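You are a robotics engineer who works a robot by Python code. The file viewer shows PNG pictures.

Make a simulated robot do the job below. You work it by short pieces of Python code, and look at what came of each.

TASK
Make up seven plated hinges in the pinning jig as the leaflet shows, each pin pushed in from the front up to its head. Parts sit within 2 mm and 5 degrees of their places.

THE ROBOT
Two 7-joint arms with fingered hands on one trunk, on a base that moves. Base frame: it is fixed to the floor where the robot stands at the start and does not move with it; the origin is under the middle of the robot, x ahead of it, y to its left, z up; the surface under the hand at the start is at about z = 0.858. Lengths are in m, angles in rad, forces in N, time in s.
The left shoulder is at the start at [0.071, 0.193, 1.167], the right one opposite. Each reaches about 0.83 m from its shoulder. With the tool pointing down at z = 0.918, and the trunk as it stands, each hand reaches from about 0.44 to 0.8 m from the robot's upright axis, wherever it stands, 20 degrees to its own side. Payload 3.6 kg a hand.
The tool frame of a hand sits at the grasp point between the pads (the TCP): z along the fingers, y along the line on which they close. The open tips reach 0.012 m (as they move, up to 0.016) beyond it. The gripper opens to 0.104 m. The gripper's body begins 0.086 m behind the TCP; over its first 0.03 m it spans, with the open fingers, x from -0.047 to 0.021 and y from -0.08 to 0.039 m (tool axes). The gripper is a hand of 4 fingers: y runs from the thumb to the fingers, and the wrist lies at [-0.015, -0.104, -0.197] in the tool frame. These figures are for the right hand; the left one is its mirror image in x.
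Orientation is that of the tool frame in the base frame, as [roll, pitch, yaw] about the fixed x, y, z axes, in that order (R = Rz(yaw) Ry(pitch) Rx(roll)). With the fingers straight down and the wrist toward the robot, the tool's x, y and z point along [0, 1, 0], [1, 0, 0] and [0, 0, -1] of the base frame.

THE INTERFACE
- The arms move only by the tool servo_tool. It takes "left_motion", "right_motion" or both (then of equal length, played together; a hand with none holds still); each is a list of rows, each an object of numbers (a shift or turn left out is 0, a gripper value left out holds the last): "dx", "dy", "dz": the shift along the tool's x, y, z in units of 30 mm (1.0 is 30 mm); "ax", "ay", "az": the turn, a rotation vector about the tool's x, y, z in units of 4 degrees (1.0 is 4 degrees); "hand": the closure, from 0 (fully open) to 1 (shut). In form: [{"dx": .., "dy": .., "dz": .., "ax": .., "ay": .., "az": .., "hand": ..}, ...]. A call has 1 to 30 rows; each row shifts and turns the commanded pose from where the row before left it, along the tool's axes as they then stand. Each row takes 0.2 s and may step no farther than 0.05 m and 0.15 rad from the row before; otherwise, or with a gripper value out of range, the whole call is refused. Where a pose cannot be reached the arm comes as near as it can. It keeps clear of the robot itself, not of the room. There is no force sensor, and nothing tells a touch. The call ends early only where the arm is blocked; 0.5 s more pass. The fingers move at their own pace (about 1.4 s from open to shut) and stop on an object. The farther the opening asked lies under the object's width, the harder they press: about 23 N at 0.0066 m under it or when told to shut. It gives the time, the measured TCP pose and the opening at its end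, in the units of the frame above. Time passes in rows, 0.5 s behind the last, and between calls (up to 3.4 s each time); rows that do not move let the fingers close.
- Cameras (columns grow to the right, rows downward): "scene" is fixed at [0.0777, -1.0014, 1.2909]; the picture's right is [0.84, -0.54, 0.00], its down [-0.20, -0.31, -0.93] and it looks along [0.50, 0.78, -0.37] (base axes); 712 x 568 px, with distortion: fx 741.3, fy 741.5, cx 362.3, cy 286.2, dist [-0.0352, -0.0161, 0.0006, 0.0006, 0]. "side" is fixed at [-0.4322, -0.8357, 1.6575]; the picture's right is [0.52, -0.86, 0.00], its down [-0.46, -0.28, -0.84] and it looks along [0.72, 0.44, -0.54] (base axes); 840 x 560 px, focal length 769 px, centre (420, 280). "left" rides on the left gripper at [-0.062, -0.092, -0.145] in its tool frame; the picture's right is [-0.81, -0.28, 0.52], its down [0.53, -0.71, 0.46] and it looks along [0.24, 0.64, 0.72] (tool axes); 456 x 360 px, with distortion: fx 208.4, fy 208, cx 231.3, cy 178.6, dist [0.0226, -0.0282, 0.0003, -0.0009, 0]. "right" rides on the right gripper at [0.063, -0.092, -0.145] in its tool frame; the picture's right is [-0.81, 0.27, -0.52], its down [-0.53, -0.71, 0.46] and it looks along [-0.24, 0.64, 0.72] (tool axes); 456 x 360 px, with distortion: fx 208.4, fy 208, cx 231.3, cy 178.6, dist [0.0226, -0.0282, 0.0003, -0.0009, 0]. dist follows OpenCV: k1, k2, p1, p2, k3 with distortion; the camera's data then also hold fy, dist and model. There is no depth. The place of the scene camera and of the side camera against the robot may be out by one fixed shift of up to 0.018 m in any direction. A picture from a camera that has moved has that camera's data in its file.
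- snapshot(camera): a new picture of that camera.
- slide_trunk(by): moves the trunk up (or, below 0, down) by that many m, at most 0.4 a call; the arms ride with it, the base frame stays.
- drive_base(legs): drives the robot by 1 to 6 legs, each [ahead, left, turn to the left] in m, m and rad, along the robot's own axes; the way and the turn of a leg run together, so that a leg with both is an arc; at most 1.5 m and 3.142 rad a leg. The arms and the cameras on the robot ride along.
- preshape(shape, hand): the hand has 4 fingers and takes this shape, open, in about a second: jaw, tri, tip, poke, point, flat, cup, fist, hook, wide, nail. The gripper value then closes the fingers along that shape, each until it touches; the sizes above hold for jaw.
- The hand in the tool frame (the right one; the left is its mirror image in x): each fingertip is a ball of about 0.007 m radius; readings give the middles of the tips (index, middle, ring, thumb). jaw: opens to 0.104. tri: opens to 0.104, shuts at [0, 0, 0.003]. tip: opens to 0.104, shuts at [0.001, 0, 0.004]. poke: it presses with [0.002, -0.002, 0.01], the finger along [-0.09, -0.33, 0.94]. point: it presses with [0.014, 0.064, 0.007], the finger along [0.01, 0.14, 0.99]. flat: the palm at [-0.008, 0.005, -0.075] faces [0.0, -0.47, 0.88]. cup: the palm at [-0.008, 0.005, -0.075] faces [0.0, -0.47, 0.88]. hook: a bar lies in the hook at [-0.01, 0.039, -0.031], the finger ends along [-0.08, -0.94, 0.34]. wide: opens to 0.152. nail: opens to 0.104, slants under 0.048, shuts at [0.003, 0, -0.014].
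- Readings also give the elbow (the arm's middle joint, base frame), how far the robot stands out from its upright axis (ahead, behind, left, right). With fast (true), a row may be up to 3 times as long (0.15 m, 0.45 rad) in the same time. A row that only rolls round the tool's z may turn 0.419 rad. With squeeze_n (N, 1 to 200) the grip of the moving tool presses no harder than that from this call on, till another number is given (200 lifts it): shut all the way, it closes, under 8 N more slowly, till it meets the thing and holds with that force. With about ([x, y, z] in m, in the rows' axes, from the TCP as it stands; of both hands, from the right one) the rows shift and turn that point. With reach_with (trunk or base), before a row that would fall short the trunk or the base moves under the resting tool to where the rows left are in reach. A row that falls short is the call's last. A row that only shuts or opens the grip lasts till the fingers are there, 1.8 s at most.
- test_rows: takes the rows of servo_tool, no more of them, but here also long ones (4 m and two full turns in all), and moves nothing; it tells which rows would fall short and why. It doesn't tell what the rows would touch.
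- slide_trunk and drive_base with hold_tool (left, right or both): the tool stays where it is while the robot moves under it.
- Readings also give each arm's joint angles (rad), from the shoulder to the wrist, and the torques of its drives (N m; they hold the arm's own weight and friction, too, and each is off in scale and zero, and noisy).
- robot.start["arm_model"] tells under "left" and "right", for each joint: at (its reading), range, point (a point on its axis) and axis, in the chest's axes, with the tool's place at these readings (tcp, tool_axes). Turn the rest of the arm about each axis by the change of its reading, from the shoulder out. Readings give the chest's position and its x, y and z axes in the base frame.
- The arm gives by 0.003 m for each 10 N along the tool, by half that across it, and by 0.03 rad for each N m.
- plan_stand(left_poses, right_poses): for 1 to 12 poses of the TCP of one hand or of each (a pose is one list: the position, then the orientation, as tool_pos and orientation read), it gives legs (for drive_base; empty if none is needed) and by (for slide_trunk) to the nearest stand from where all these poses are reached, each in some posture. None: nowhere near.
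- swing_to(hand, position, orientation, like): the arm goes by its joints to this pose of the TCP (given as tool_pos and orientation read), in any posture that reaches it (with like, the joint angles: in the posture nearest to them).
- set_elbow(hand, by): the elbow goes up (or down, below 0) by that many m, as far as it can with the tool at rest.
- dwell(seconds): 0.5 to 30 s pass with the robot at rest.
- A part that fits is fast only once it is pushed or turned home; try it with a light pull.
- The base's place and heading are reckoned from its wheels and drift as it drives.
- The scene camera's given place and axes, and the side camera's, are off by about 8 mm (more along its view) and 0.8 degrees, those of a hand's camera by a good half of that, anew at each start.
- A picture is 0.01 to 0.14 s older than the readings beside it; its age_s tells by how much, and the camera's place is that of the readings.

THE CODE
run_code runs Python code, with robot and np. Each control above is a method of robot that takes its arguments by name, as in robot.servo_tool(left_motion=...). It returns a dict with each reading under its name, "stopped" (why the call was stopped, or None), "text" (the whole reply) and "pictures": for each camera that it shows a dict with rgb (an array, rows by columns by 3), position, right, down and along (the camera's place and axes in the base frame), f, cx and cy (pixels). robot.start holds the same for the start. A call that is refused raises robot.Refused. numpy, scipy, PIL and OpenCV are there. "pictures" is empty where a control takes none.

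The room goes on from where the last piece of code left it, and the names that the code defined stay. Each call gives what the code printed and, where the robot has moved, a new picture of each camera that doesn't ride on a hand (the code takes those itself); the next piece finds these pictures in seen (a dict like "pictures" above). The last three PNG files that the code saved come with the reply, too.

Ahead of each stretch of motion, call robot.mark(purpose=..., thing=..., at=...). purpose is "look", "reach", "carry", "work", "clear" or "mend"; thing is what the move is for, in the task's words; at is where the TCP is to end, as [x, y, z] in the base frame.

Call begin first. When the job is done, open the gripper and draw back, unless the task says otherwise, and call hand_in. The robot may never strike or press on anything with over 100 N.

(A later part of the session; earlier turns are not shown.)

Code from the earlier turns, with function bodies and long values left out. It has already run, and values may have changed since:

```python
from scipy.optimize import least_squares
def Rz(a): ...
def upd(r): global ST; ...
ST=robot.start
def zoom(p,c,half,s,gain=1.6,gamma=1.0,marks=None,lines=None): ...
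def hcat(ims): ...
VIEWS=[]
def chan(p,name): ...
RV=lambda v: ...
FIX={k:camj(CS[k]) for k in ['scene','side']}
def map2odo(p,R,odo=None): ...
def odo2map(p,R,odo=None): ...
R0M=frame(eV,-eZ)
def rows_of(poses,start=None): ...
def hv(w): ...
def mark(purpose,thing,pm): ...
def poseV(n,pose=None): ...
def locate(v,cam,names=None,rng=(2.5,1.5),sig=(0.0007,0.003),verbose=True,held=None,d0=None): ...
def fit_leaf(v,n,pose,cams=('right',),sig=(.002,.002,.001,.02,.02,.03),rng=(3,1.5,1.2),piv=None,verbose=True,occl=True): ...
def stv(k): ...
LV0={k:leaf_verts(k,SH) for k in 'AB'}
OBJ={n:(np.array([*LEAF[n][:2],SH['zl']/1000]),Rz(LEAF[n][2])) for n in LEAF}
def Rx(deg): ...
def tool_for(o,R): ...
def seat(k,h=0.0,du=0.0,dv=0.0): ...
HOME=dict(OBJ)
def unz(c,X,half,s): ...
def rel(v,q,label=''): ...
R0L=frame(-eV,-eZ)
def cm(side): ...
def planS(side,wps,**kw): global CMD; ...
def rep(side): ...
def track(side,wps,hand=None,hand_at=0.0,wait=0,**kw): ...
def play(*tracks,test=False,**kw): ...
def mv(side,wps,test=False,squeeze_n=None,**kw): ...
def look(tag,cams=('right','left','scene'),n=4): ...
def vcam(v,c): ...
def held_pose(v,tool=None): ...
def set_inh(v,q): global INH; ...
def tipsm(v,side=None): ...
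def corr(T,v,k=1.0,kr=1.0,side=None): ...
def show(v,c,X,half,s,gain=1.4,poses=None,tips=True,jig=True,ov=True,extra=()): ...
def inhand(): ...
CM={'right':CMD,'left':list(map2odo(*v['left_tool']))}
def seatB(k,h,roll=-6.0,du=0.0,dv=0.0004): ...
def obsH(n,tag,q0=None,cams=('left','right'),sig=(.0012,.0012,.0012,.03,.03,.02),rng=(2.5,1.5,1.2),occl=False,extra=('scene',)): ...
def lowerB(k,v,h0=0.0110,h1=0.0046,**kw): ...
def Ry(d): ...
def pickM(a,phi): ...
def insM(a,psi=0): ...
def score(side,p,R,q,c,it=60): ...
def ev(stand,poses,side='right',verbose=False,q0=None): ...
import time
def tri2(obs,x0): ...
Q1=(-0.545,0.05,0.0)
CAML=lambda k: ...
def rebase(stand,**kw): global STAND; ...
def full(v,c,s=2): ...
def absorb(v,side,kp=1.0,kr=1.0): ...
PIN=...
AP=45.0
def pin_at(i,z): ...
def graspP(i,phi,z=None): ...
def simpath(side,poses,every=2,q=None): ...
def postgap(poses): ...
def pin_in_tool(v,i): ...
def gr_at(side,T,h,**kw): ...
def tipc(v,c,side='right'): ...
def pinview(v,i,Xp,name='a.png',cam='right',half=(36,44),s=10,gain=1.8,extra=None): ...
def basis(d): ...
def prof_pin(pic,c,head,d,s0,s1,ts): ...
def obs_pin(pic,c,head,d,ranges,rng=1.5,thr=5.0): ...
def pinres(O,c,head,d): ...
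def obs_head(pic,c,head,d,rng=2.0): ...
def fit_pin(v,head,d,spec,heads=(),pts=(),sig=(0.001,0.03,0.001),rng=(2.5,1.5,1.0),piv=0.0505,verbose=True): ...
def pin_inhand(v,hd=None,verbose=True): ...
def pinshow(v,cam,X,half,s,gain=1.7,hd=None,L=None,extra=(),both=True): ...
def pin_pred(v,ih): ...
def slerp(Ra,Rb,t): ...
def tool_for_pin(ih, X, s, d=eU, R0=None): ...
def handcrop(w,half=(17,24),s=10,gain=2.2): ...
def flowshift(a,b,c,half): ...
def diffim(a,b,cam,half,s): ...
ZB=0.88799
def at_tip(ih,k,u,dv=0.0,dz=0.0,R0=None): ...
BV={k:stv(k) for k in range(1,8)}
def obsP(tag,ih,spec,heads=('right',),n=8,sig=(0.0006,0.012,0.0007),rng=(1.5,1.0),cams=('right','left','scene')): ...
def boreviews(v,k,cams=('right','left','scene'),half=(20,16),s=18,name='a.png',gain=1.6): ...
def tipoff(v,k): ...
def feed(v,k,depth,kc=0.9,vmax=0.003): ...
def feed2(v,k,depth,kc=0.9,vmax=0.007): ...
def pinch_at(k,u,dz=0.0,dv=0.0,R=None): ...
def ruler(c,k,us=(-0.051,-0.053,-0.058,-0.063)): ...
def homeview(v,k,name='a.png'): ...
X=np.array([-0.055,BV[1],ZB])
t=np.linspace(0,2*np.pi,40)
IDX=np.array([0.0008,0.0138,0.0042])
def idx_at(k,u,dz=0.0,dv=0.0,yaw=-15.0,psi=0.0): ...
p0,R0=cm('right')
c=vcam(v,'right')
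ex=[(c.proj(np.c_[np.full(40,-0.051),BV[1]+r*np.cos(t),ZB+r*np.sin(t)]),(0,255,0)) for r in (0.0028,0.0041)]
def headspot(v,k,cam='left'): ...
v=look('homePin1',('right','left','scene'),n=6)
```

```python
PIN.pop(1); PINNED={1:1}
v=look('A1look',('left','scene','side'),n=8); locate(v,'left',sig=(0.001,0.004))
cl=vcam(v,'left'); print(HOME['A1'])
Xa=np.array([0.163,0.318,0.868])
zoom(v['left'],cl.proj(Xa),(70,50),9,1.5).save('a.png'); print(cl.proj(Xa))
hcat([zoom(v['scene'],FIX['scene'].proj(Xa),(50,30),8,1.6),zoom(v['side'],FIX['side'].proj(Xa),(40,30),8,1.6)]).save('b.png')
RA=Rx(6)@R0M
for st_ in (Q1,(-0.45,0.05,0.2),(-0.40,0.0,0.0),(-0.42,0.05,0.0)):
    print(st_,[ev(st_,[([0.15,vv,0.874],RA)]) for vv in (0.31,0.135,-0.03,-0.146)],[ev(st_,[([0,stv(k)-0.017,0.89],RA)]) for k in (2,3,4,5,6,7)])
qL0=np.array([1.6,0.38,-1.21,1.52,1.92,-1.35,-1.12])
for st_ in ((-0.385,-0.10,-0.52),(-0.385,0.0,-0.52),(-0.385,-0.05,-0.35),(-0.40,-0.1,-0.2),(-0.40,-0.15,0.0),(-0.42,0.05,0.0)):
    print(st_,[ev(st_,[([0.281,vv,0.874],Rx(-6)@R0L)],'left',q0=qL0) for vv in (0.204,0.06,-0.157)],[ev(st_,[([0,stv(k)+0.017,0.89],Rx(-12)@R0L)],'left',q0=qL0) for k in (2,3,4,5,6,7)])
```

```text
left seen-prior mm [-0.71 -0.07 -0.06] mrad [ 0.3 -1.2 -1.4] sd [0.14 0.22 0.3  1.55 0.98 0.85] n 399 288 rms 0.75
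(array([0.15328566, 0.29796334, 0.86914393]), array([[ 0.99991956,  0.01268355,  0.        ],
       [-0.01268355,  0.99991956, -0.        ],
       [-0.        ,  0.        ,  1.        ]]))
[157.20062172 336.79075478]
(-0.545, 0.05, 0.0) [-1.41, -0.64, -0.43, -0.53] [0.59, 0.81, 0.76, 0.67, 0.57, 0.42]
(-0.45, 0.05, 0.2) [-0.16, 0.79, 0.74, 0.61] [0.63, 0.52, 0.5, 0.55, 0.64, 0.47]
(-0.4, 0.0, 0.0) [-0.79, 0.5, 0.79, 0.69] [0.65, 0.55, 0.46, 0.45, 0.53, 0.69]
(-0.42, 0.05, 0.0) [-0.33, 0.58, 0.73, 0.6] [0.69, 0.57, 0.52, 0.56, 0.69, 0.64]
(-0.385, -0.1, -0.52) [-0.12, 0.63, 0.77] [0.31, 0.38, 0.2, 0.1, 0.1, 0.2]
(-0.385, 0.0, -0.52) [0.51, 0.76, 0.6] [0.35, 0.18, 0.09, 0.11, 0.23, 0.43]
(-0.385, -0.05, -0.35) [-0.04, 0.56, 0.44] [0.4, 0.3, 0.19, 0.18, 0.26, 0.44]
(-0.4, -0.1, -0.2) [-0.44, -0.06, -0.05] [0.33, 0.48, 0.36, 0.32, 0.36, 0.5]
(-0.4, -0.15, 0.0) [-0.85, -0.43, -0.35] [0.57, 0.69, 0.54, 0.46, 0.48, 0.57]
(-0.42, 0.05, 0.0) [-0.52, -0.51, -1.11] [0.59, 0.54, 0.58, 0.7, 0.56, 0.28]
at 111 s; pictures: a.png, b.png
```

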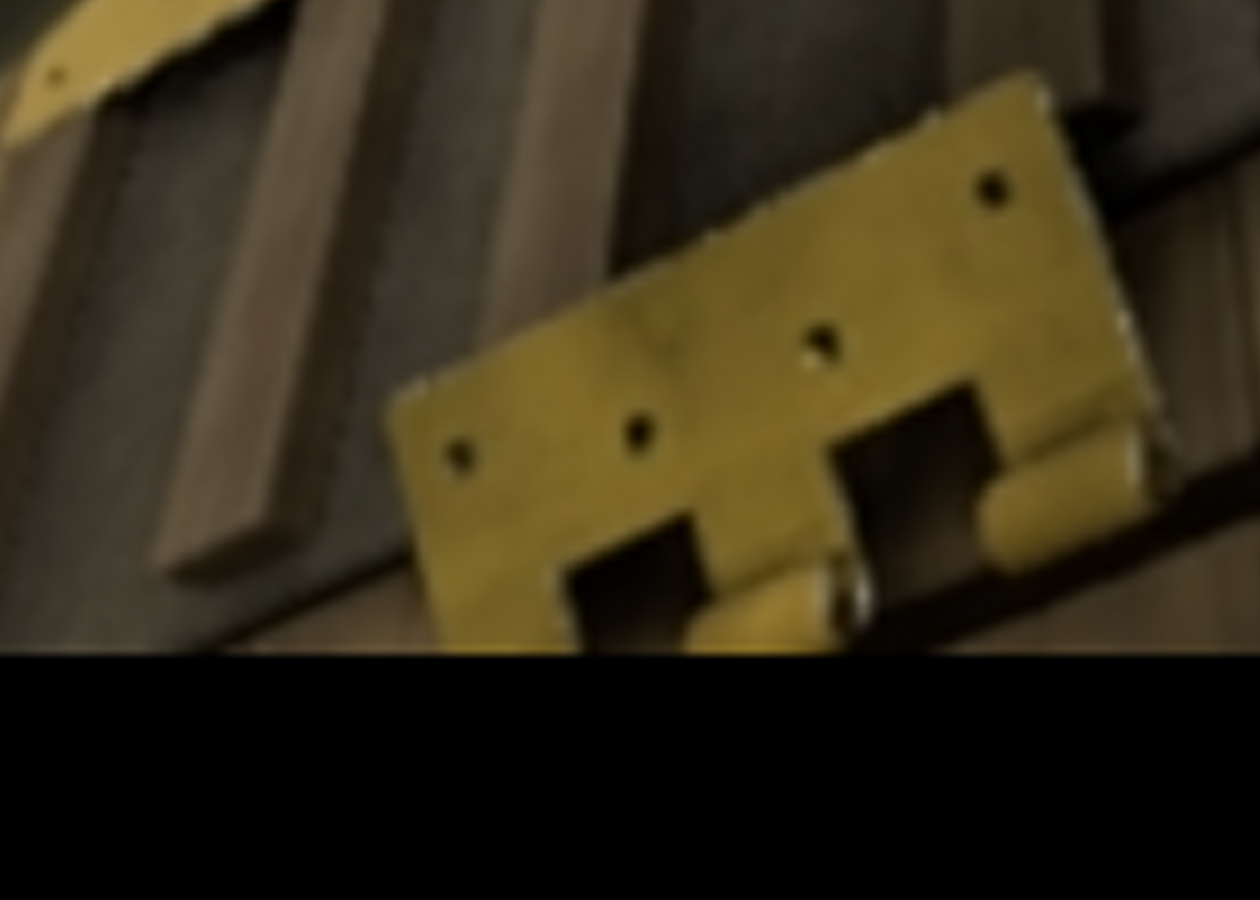

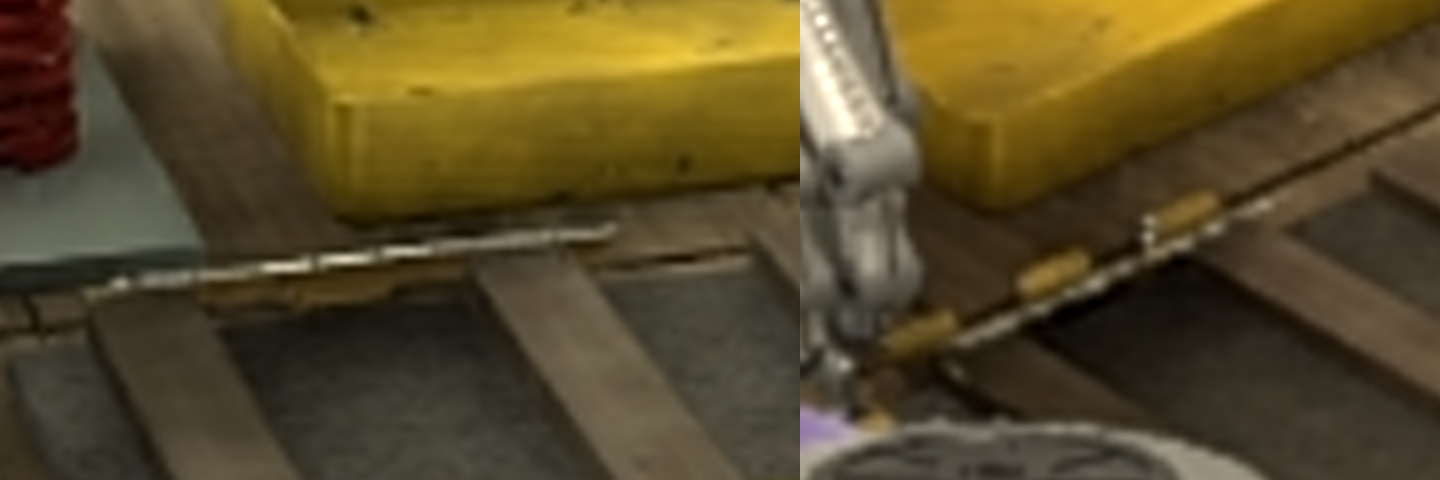

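```python
ul_=unz(cl,Xa,(70,50),9); us_=unz(FIX['scene'],Xa,(50,30),8); ud_=unz(FIX['side'],Xa,(40,30),8)
Hm=LV0['A'][-4:].copy(); print(Hm*1000)
ob=[(cl,Hm[0],ul_(992,190)),(cl,Hm[1],ul_(822,342)),(cl,Hm[2],ul_(639,432)),(cl,Hm[3],ul_(459,456)),(cl,np.array([-0.051,-0.0371,0]),ul_(1037,70)),(cl,np.array([0.051,-0.0371,0]),ul_(386,403)),
    (FIX['scene'],np.array([-0.051,-0.0371,-0.0006]),us_(88,291)),(FIX['scene'],np.array([0.051,-0.0371,-0.0006]),us_(616,229)),(FIX['side'],np.array([0,0,0.0028]),ud_(1054-800,272)),(FIX['side'],np.array([0.041,0,0.0028]),ud_(1185-800,211))]
r=least_squares(lambda x:np.concatenate([c.proj(x[:3]+RV(x[3:])@P)-m for c,P,m in ob]),np.array([0.15,0.33,0.86,-0.6,0,0]),x_scale=[1e-3]*3+[0.02]*3); print(r.x[:3]*1000,np.degrees(r.x[3:]),np.round(r.fun,1))
qA1=fit_leaf(v,'A1',(r.x[:3],RV(r.x[3:])),('left',),sig=(.0007,.0007,.0007,.015,.015,.015),occl=False)
Vx=poseV('A1',qA1); print('lowest',Vx[:,2].min(),'knuckle centre',qA1[0]+qA1[1]@[0,0,0.00283],'edge',qA1[0]+qA1[1]@[0,-0.0371,0])
show(v,'left',Xa,(70,50),9,poses={'A1':qA1},jig=False,tips=False).save('a.png')
for P in ((165,575),(262,520),(1103,92)): print(cl.onz(ul_(*P),0.8678))
for P in ((335,222),(800,180)): print('tray foot',FIX['scene'].onz(us_(*P),0.858))
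print(tri2([(FIX['scene'],us_(340,103)),(FIX['side'],ud_(975-800,122))],Xa))
for P in ((205,262),): print('plate',FIX['scene'].onz(us_(*P),0.858))
print('seam',cl.onz(ul_(1100,560),0.858),cl.onz(ul_(1200,520),0.858),'mat edge',cl.onz(ul_(1200,185),0.859),cl.onz(ul_(300,605),0.859))
```

```text
[[-41.09041474 -27.89777735   0.05306553]
 [-14.06066909 -22.01729066   0.05306553]
 [ 14.06066909 -22.01729066   0.05306553]
 [ 41.09041474 -27.89777735   0.05306553]]
[152.23325469 333.61872312 853.08781623] [-30.89491453  -0.45565975  -0.48921202] [ 0.4  0.4  0.1  0.2 -0.2 -0.   0.1 -0.2  0.  -0.2 -0.1 -0.6  2.3 -0.5 -0.3 -0.2 -0.9  0.2 -1.1  0.5]
A1 at [151.97 333.84 852.96] deg [-31.08   0.02   0.14] | moved [-0.01  0.26 -0.07] [-0.18  0.62  0.47] sd [0.42 0.23 0.4  0.63 0.23 0.18] {'left': 158} rms 0.79
lowest 0.8511887552969527 knuckle centre [0.15197007 0.33530296 0.8553863 ] edge [0.15206149 0.30206704 0.87211306]
[0.24888863 0.30689957 0.8678    ]
[0.2302273 0.3058533 0.8678   ]
[0.09509384 0.30573191 0.8678    ]
tray foot [0.15822795 0.35908956 0.858     ]
tray foot [0.25703094 0.35413537 0.858     ]
(array([0.1639582 , 0.37717489, 0.87747279]), np.float64(0.00393070956010888))
plate [0.12802152 0.34410183 0.858     ]
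seam [0.1060967  0.34240951 0.858     ] [0.09402362 0.3426527  0.858     ] mat edge [0.08975031 0.31469437 0.859     ] [0.23156405 0.31315723 0.859     ]
at 111 s; pictures: a.png
```

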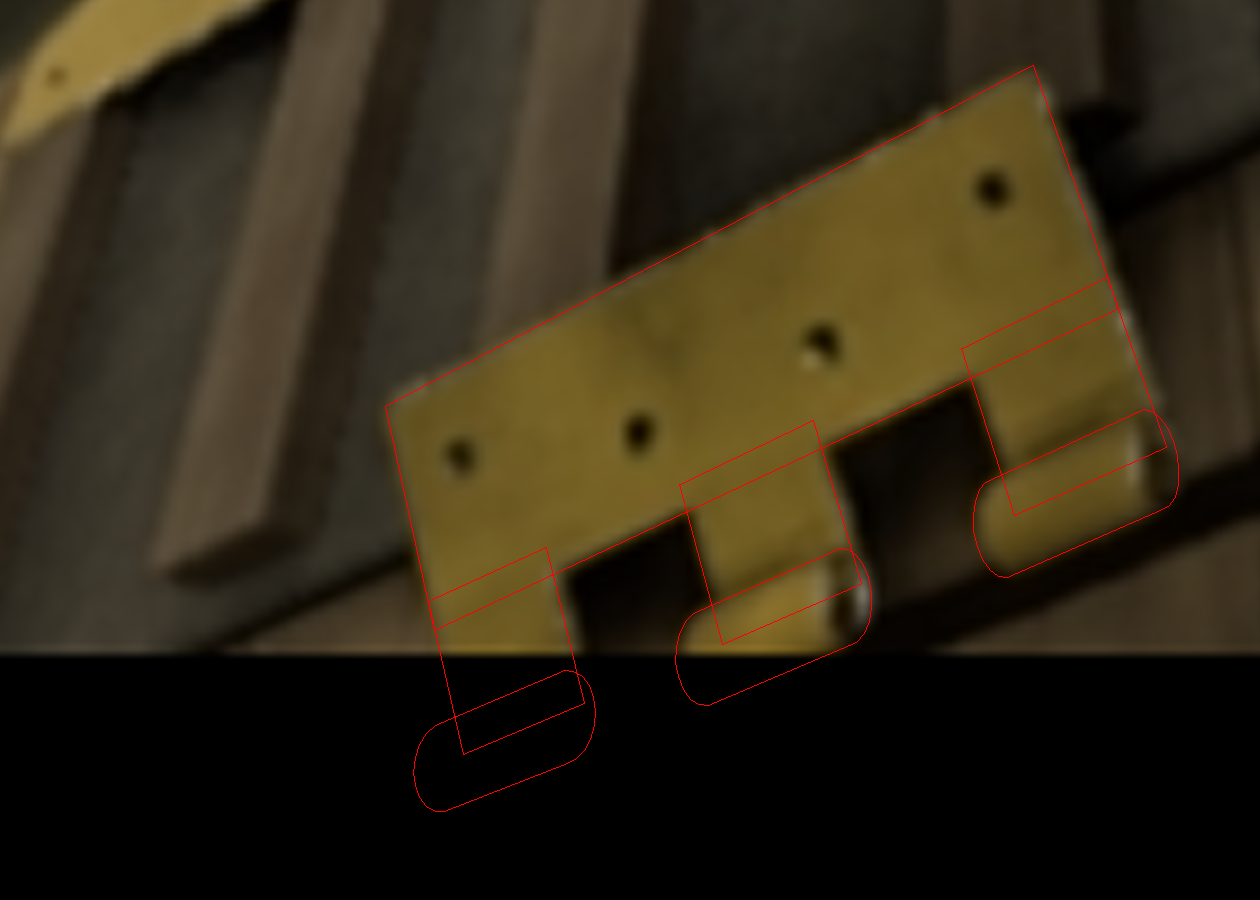

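```python
OBJ_A1=qA1
t0=time.time(); out=[]
PA=[([0.152,0.322,0.868],Rx(-17)@R0M),([0.15,0.135,0.874],RA),([0.15,-0.146,0.874],RA)]+[([0,stv(k)-0.017,0.89],RA) for k in (2,4,5,6,7)]
for u_ in (-0.37,-0.40,-0.43):
  for v_ in (0.08,0.14,0.20,0.26):
    for h_ in (0.0,0.15,0.3,0.45):
        s=[ev((u_,v_,h_),[p]) for p in PA]; out.append((min(s),(u_,v_,h_),s))
for o in sorted(out)[::-1][:6]: print(o)
out=[]
PBs=[([0.281,vv,0.874],Rx(-6)@R0L) for vv in (0.204,-0.157)]+[([0,stv(k)+0.017,0.892],Rx(-6)@R0L) for k in (2,3,4,5,6,7)]
for u_ in (-0.37,-0.40,-0.43):
  for v_ in (-0.08,-0.02,0.04,0.1):
    for h_ in (-0.2,-0.35,-0.5,-0.65):
        s=[ev((u_,v_,h_),[p],'left',q0=qL0) for p in PBs]; out.append((min(s),(u_,v_,h_),s))
for o in sorted(out)[::-1][:6]: print(o)
print(ST['stands out'],time.time()-t0)
```

```text
(0.34, (-0.4, 0.14, 0.15), [0.34, 0.85, 0.55, 0.36, 0.39, 0.54, 0.45, 0.38])
(0.33, (-0.37, 0.2, 0.0), [0.38, 0.8, 0.45, 0.33, 0.45, 0.64, 0.56, 0.4])
(0.33, (-0.4, 0.2, 0.15), [0.56, 0.81, 0.43, 0.33, 0.48, 0.48, 0.4, 0.4])
(0.33, (-0.43, 0.2, 0.15), [0.48, 0.76, 0.33, 0.45, 0.6, 0.55, 0.46, 0.35])
(0.32, (-0.43, 0.14, 0.3), [0.54, 0.86, 0.54, 0.37, 0.43, 0.47, 0.38, 0.32])
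(0.3, (-0.4, 0.2, 0.0), [0.3, 0.77, 0.39, 0.44, 0.57, 0.74, 0.57, 0.33])
(0.17, (-0.43, 0.04, -0.65), [0.23, 0.21, 0.34, 0.21, 0.17, 0.23, 0.38, 0.6])
(0.13, (-0.4, 0.04, -0.5), [0.47, 0.25, 0.25, 0.14, 0.13, 0.22, 0.4, 0.64])
(0.13, (-0.4, -0.02, -0.5), [0.22, 0.49, 0.38, 0.21, 0.13, 0.15, 0.27, 0.47])
(0.1, (-0.37, 0.04, -0.35), [0.6, 0.24, 0.19, 0.1, 0.12, 0.23, 0.43, 0.69])
(0.1, (-0.37, -0.02, -0.35), [0.43, 0.51, 0.31, 0.15, 0.1, 0.14, 0.28, 0.5])
(0.07, (-0.37, -0.02, -0.2), [0.17, 0.07, 0.35, 0.22, 0.19, 0.25, 0.4, 0.63])
[0.633, 0.26, 0.478, 0.26] 33.612826108932495
at 111 s; pictures: none, as the robot has not moved
```

```python
for a_ in (25,35,45):
    RA=Rx(6)@Ry(-a_)@R0M
    for st_ in (Q1,(-0.50,0.1,0.0),(-0.48,0.14,0.0),(-0.5,0.1,0.2)):
        print(a_,st_,[ev(st_,[([0.152,0.322,0.868],Rx(-17)@Ry(-a_)@R0M)])],[ev(st_,[([0.15,vv,0.874],RA)]) for vv in (0.135,-0.03,-0.146)],[ev(st_,[([0,stv(k)-0.017,0.89],RA)]) for k in (2,3,4,5,6,7)])
w=[w for w in VIEWS if w['tag']=='prePin1'][0]
pb,e=tri2([(FIX['scene'],np.array([302,483.])),(FIX['side'],np.array([586.5,424.5])),(vcam(w,'right'),np.array([1113,133])/3)],np.array([0.005,-0.395,1.0])); print('post ball',pb,e)
```

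```text
25 (-0.545, 0.05, 0.0) [-1.65] [0.29, 0.53, 0.38] [0.73, 0.75, 0.71, 0.75, 0.87, 0.83]
25 (-0.5, 0.1, 0.0) [-1.04] [0.7, 0.86, 0.67] [0.61, 0.52, 0.53, 0.62, 0.79, 0.77]
25 (-0.48, 0.14, 0.0) [0.02] [0.83, 0.94, 0.7] [0.48, 0.44, 0.48, 0.61, 0.74, 0.68]
25 (-0.5, 0.1, 0.2) [0.11] [1.01, 1.05, 0.87] [0.44, 0.37, 0.4, 0.5, 0.4, 0.24]
35 (-0.545, 0.05, 0.0) [-1.99] [0.52, 0.76, 0.65] [0.76, 0.64, 0.59, 0.63, 0.75, 0.9]
35 (-0.5, 0.1, 0.0) [-1.64] [0.76, 1.03, 0.86] [0.51, 0.42, 0.42, 0.51, 0.69, 0.67]
35 (-0.48, 0.14, 0.0) [0.19] [0.9, 1.06, 0.88] [0.38, 0.34, 0.38, 0.51, 0.54, 0.4]
35 (-0.5, 0.1, 0.2) [0.33] [0.97, 0.95, 1.0] [0.35, 0.28, 0.3, 0.41, 0.34, 0.21]
45 (-0.545, 0.05, 0.0) [-1.58] [0.59, 0.91, 0.81] [0.69, 0.56, 0.51, 0.54, 0.67, 0.87]
45 (-0.5, 0.1, 0.0) [0.03] [0.81, 1.02, 0.99] [0.44, 0.35, 0.35, 0.44, 0.61, 0.55]
45 (-0.48, 0.14, 0.0) [0.27] [0.93, 0.95, 1.0] [0.32, 0.27, 0.31, 0.44, 0.15, -0.03]
45 (-0.5, 0.1, 0.2) [0.41] [0.87, 0.85, 0.98] [0.29, 0.21, 0.23, 0.35, 0.35, 0.28]
post ball [ 0.00493119 -0.39694027  1.00069695] 1.6388167351020115
at 111 s; pictures: none, as the robot has not moved
```

```python
src5='''
PCT=np.array([0.0002,0,0.0035])
def graspA2(q,dz=0.0,tilt=6.0,a=35.0,dw=0.0):
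    o,R=q; Rt=R@Rx(tilt)@Ry(-a)@R0M; return o+R@np.array([0,-0.0164+dw,0.0008+dz])-Rt@PCT,Rt
HC=np.array([[x,y,z] for x in(-0.047,-0.012,0.022) for y,z in((0.05,-0.04),(0.05,-0.09),(0.039,-0.129),(-0.02,-0.182),(-0.068,-0.07),(-0.08,-0.1),(-0.10,-0.135),(-0.125,-0.165),(-0.15,-0.2))]+[[0.06+a,-0.094+b,-0.144+c] for a in(-.015,.03) for b in(-.03,.015) for c in(-.03,.01)]+[[0,0,0.01],[0,0.035,0],[0,-0.04,0],[0,-0.05,-0.035]])
def gaps(side,poses):
    H=HC*[1 if side=='right' else -1,1,1]; out={}
    obst={'post':[((0.005,-0.397),1.004,0.013),((0.035,-0.397),0.965,0.01)],'pins':[(P['head'][:2],0.958,0.004) for P in PIN.values()]}
    for nm,L in obst.items():
        d=9
        for p,R in poses:
            pm,Rm=odo2map(p,R); Xs=H@Rm.T+pm
            for c_,top,r in L: d=min(d,np.hypot(np.linalg.norm(Xs[:,:2]-c_,axis=1),np.maximum(Xs[:,2]-top,0)).min()-r)
        out[nm]=round(float(d)*1000)
    return out
def up_by(T,h): return T[0]+np.array([0,0,h]),T[1]
def grasp_now(n,G,side,w=0.034,sq=8):
    # corrected descent and grip in one call
    poses,_=planS(side,[G],vmax=0.007,vstart=0.005,vend=0.003); rows=rows_of(poses,tuple(CM[side]))+[{'hand':float(hv(w))}]
    upd(robot.servo_tool(**{side+'_motion':rows},squeeze_n=sq)); CM[side][0],CM[side][1]=poses[-1]; rep(side)
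def carryS(side,T,zc=0.905,vmax=0.04,other=None):
    p0,R0=cm(side); zt=max(T[0][2]+0.004,zc)
    tr=track(side,[(np.r_[p0[:2],zt],R0),(np.r_[T[0][:2],zt],T[1]),T],vmax=vmax,blend=0.008,acc=0.012)
    print('gaps',gaps(side,tr[1]))
    return play(*([tr]+([other] if other else [])))
def lowerS(side,v,S0,S1):
    a=corr(tool_for(*S0),v); b=corr(tool_for(*S1),v)
    return mv(side,[a,b],vmax=0.0045,blend=0.001,vend=0.002,vstart=0.004)
def pre_look(n,side,tag,cams=None):
    v=look(tag,cams or (side,),n=5); locate(v,side,rng=(4,2,1.5),sig=(0.0012,0.004))
    q=fit_leaf(v,n,OBJ[n],(side,),sig=(.0007,.0007,.0002,.002,.002,.01),rng=(2,1.2)); rel(v,q); return v,q
def grip_look(n,side,q,tag):
    v=look(tag,(side,),n=5); locate(v,side,names=[m for m in OBJ if m!=n],rng=(3,1.5),sig=(0.001,0.004))
    q=fit_leaf(v,n,q,(side,),sig=(.0015,.0015,.0005,.015,.008,.02)); rel(v,q); set_inh(v,q); inhand(); HOME[n]=OBJ.pop(n); return v,q
def one(v,cam,X,poses,half=(80,60),s=6):
    hcat([show(v,cam,X,half,s*0.75,poses=poses,gain=1.6),show(v,cam,X,half,s*0.75,ov=False,gain=1.6)]).save('a.png')
'''
open('lib5.py','w').write(src5); exec(src5); HS='right'
PARKL=(np.array([-0.03,0.44,0.965]),Rz(np.radians(25))@Rx(-11)@R0L)
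n='A7'; G=graspA2(OBJ[n]); p0,R0=cm('right'); pl,Rl=cm('left')
tR=track('right',[(p0+[-0.012,0,0.002],R0),(p0+[-0.012,-0.015,0.04],R0),up_by(G,0.045),up_by(G,0.013)],hand=hv(0.047),hand_at=2.1,vmax=0.045,blend=0.010)
tL=track('left',[(pl+[0,0.03,0.035],Rl),PARKL],vmax=0.03)
print(gaps('right',tR[1]),gaps('right',[map2odo(*G)]),gaps('right',[map2odo(*graspA2(seat(7)))]))
r=play(tR,tL,test=True); qe=simpath('right',tR[1],every=4)
```

```text
{'post': 70, 'pins': 43} {'post': 68, 'pins': 37} {'post': 25, 'pins': 124}
16 rows: every row is in reach
0 tcp [-77 249 898] wrist [-228  182 1048] elbow [-176 -103 1080] m 0.36 e 0.0000 [ 1.8  -0.04 -1.73  1.79  0.31 -1.3   0.45]
4 tcp [-24 143 931] wrist [-163   60 1084] elbow [-183 -231 1094] m 0.54 e 0.0000 [ 1.82  0.37 -1.59  1.98  0.47 -1.05  0.2 ]
8 tcp [ 65  -7 924] wrist [ -52 -114 1081] elbow [-232 -337 1131] m 0.78 e 0.0000 [ 1.93  0.76 -1.66  1.73  1.22 -0.48 -0.6 ]
12 tcp [ 140 -134  918] wrist [  45 -259 1077] elbow [-235 -330 1092] m 0.83 e 0.0000 [ 1.73  0.72 -1.25  1.11  2.03 -0.87 -1.75]
15 tcp [ 148 -146  886] wrist [  54 -272 1044] elbow [-231 -312 1066] m 0.89 e 0.0000 [ 1.62  0.65 -1.08  0.96  1.97 -0.95 -1.87]
at 111 s; pictures: scene, side
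```

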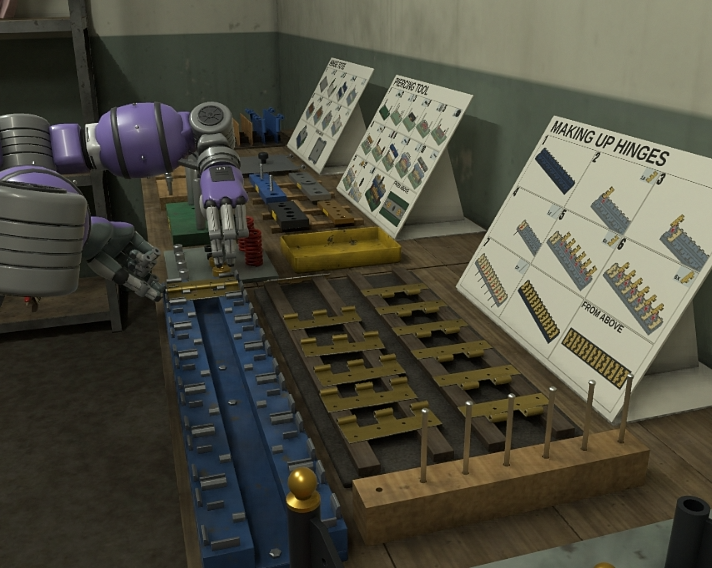

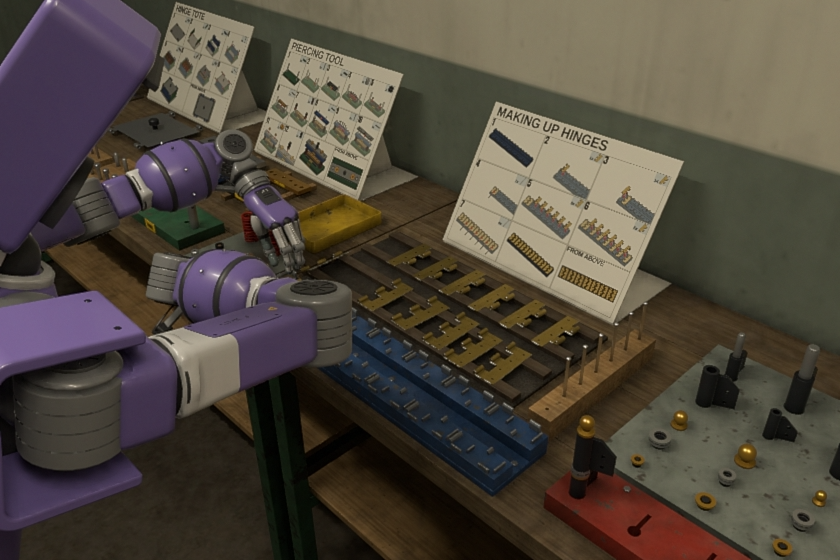

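```python
mark('reach','three-knuckle leaf',G[0])
play(tR,tL)
v,q=pre_look(n,'right','pre'+n,('right','left','scene')); locate(v,'left',rng=(4,2,1.5),sig=(0.001,0.004))
one(v,'right',q[0]+[0,-0.018,0],{n:q})
print('head 1',headspot(v,1),headspot(v,1,'scene')); homeview(v,1,'b.png')
```

```text
right t 114.8 tcp [ 144.9 -155.1  888.5] meas-cmd mm [-2.6 -9.3  2.6] mrad [ -3.3   1.4 -14.4] width 45.4 elbow [-0.23 -0.32  1.09]
   q [1.74, 0.7, -1.36, 0.97, 2.2, -0.85, -1.93] tips [[-0.1, 30.8, 4.0], [-9.5, -4.6, -46.6], [0.5, -32.3, 3.6]]
left t 114.8 tcp [-27.4 434.1 965.2] meas-cmd mm [ 2.7 -5.9  0.2] mrad [ -3.3  -1.2 -11.2] width 47.6 elbow [-0.36  0.53  1.11]
   q [1.41, 1.22, -0.74, 1.27, 2.09, -1.38, -1.21] tips [[-9.3, 31.1, 4.3], [8.1, 30.6, 3.7], [0.2, -31.8, 2.5]]
right seen-prior mm [ 0.98 -1.11  1.64] mrad [-2.   1.2 -1.5] sd [0.05 0.12 0.11 0.69 0.77 0.48] n 573 419 rms 1.26
A7 at [ 148.51 -129.31  869.25] deg [0.06 0.02 3.29] | moved [ 0.11 -0.33  0.09] [0.06 0.02 0.03] sd [0.23 0.23 0.17 0.11 0.11 0.31] {'right': 115} rms 1.27
  tips in leaf frame  [[1.5, 13.5, 18.2], [-20.0, -26.5, 61.3], [0.6, -49.3, 11.8]]
left seen-prior mm [-0.9   0.47 -0.12] mrad [-1.6 -0.4 -0.3] sd [0.61 0.63 0.71 2.3  2.91 2.08] n 200 100 rms 0.87
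head 1 (np.float64(-53.7), 109) (np.float64(-52.2), 74)
at 115 s; pictures: scene, side, a.png, b.png
```

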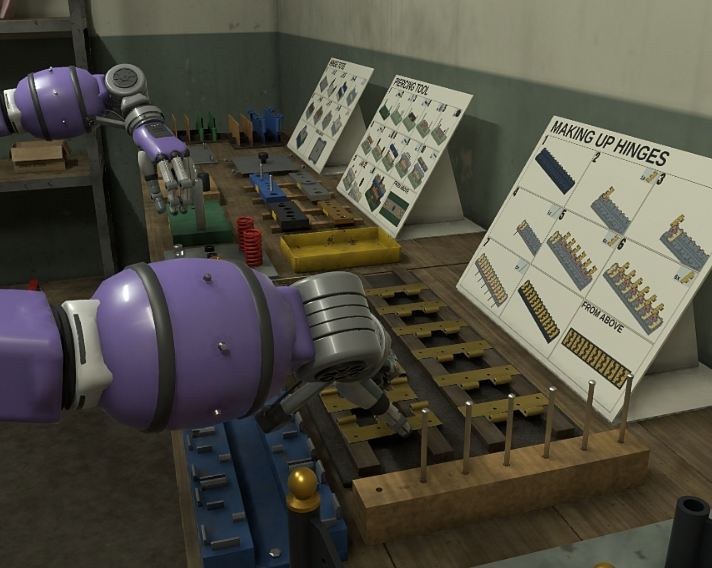

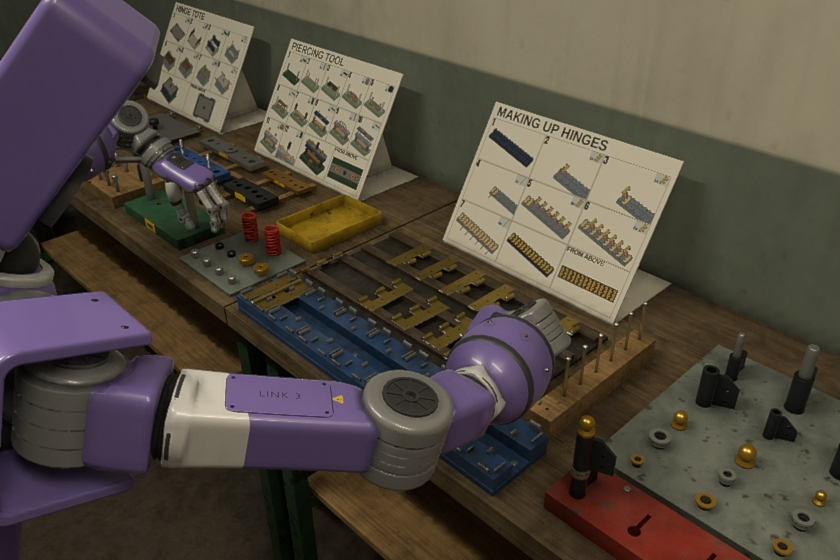

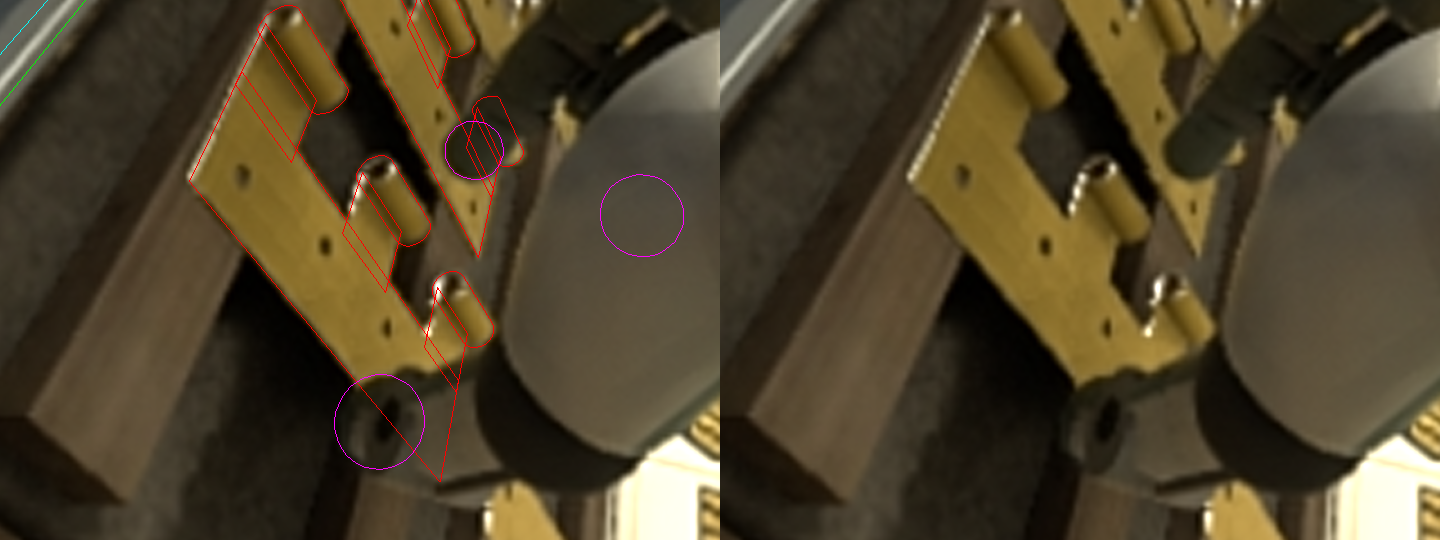

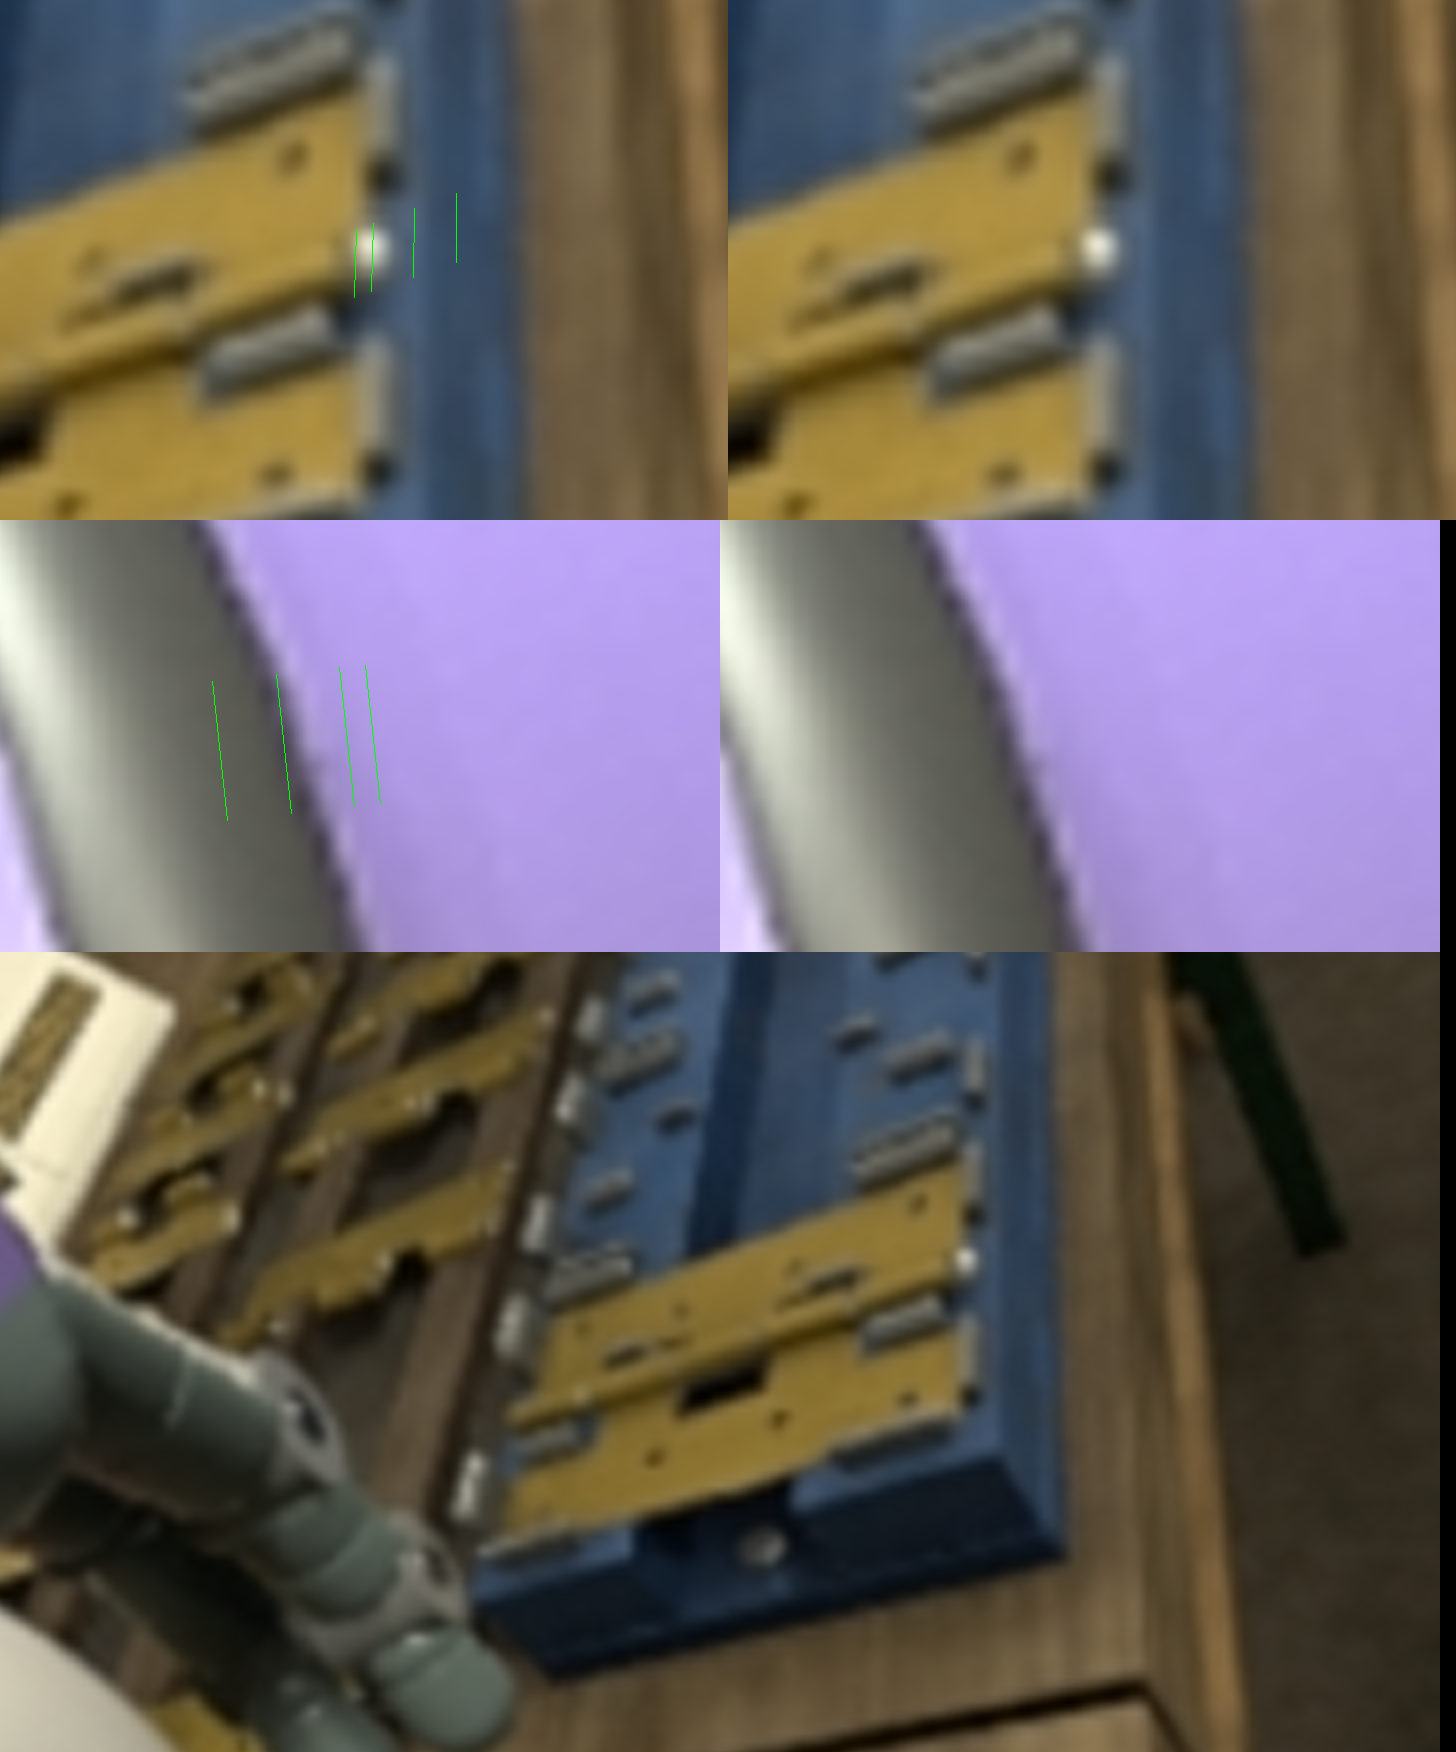

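```python
G=graspA2(q); grasp_now(n,corr(G,v,0.8,0.0),'right')
v,q=grip_look(n,'right',q,'grip'+n); one(v,'right',q[0]+[0,-0.018,0],{n:q})
```

```text
right t 116.9 tcp [ 144.4 -153.5  874. ] meas-cmd mm [-2.5 -8.3  2.3] mrad [ -5.1   2.1 -13.6] width 38.1 elbow [-0.23 -0.32  1.09]
   q [1.73, 0.69, -1.39, 0.95, 2.25, -0.83, -1.97] tips [[0.8, 25.6, 4.4], [-9.5, -3.2, -52.0], [-0.5, -26.1, 3.7]]
right seen-prior mm [ 0.96 -1.45  1.34] mrad [-3.7  0.5 -3.7] sd [0.05 0.13 0.11 0.66 0.83 0.55] n 558 213 rms 1.19
A7 at [ 147.7  -129.85  869.88] deg [1.38 0.21 2.96] | moved [-0.93 -0.54  0.16] [ 1.32  0.24 -0.32] sd [0.56 0.51 0.37 0.44 0.29 0.4 ] {'right': 92} rms 1.05
  tips in leaf frame  [[1.1, 9.1, 1.5], [-22.9, -23.7, 51.1], [1.8, -42.5, -1.2]]
  in hand [ 2.12 16.39  4.43] [ 4.36 35.1  -1.25]
at 117 s; pictures: scene, side, a.png
```

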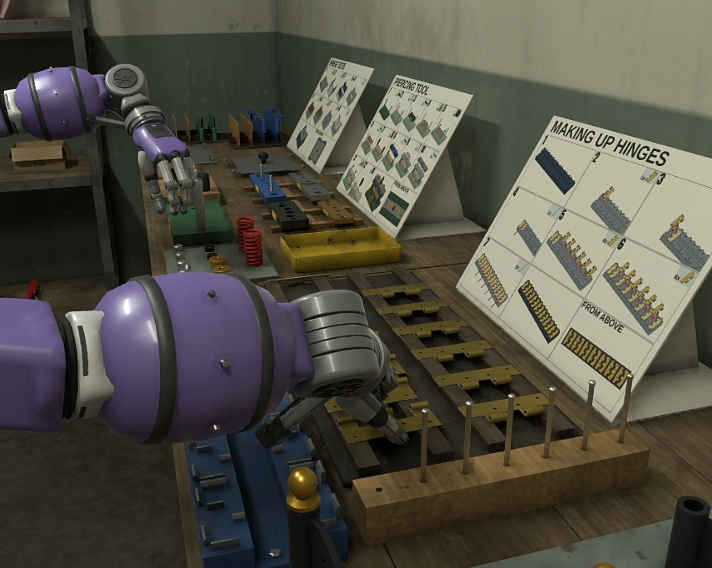

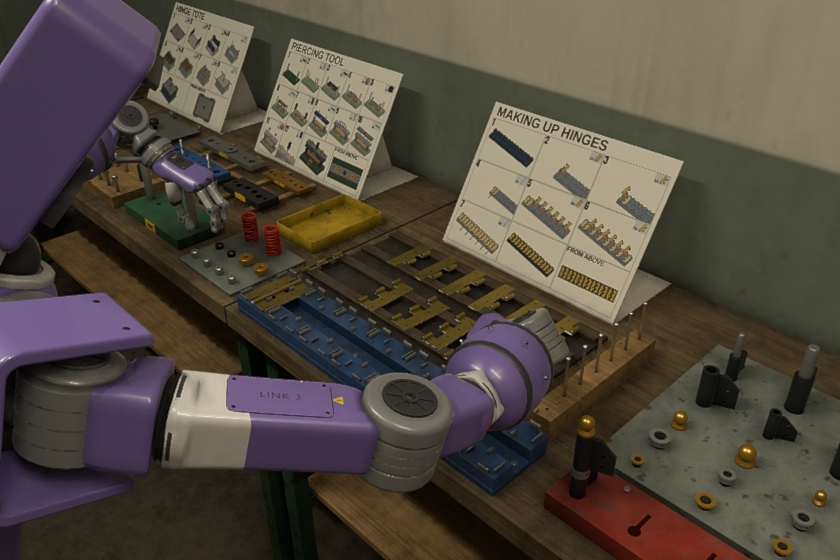

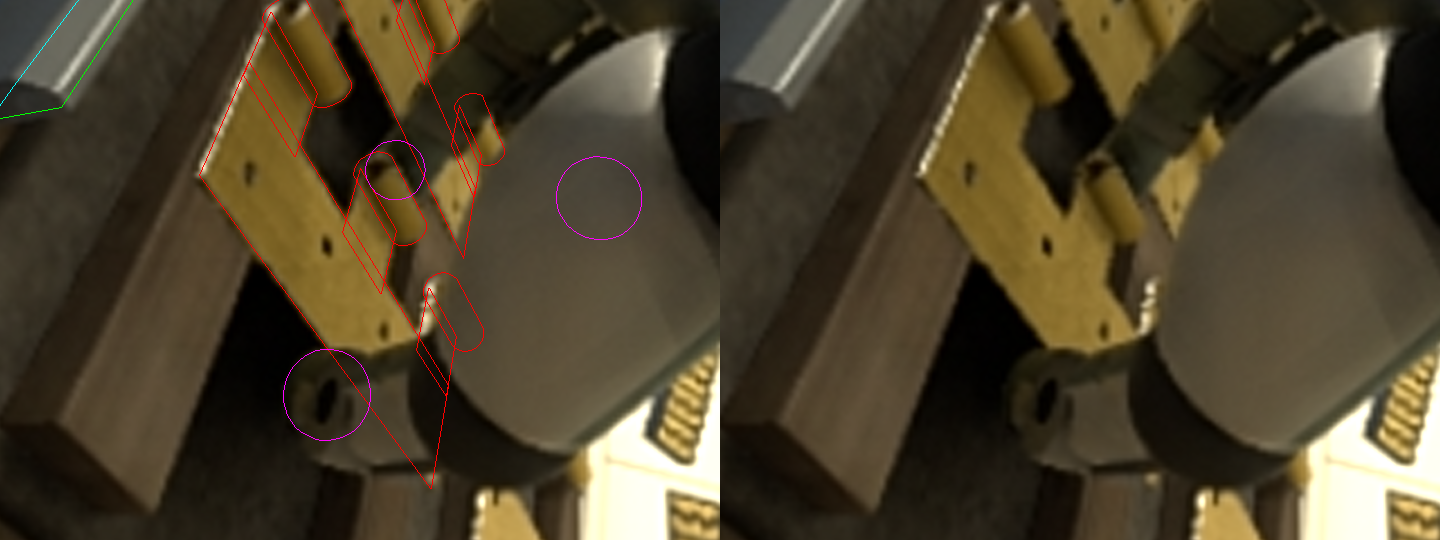

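```python
k=7; p0,R0=cm('right'); mark('carry','three-knuckle leaf',tool_for(*seat(k))[0])
mv('right',[(p0+[0,0,0.02],R0)],vmax=0.015,vstart=0.006,vend=0.008)
v,q=obsH(n,'lift'+n,cams=('right',),sig=(.0007,.0007,.001,.03,.02,.015)); one(v,'right',q[0]+[0,-0.018,0],{n:q})
```

```text
right t 117.8 tcp [ 145.2 -152.7  894.7] meas-cmd mm [-1.6 -7.5  3. ] mrad [ -5.1   2.1 -13.6] width 37.9 elbow [-0.23 -0.33  1.1 ]
   q [1.76, 0.71, -1.39, 1.0, 2.22, -0.84, -1.92] tips [[0.8, 25.6, 4.4], [-8.4, -2.1, -58.1], [-0.5, -26.1, 3.7]]
right seen-prior mm [ 0.75 -1.09  1.73] mrad [-3.9  1.4 -3.1] sd [0.06 0.14 0.14 0.79 0.83 0.61] n 507 282 rms 1.18
A7 at [ 147.46 -129.68  890.53] deg [ 2.49 -0.34  2.97] | moved [-0.02 -0.18 -0.12] [ 1.14 -0.58 -0.04] sd [0.49 0.45 0.34 0.56 0.41 0.43] {'right': 80} rms 0.84
  tips in leaf frame  [[1.0, 9.3, 1.1], [-26.7, -21.6, 56.0], [1.8, -42.3, -0.7]]
  in hand [ 1.98 16.22  4.18] [ 3.28 34.47 -0.92]
at 118 s; pictures: scene, side, a.png
```

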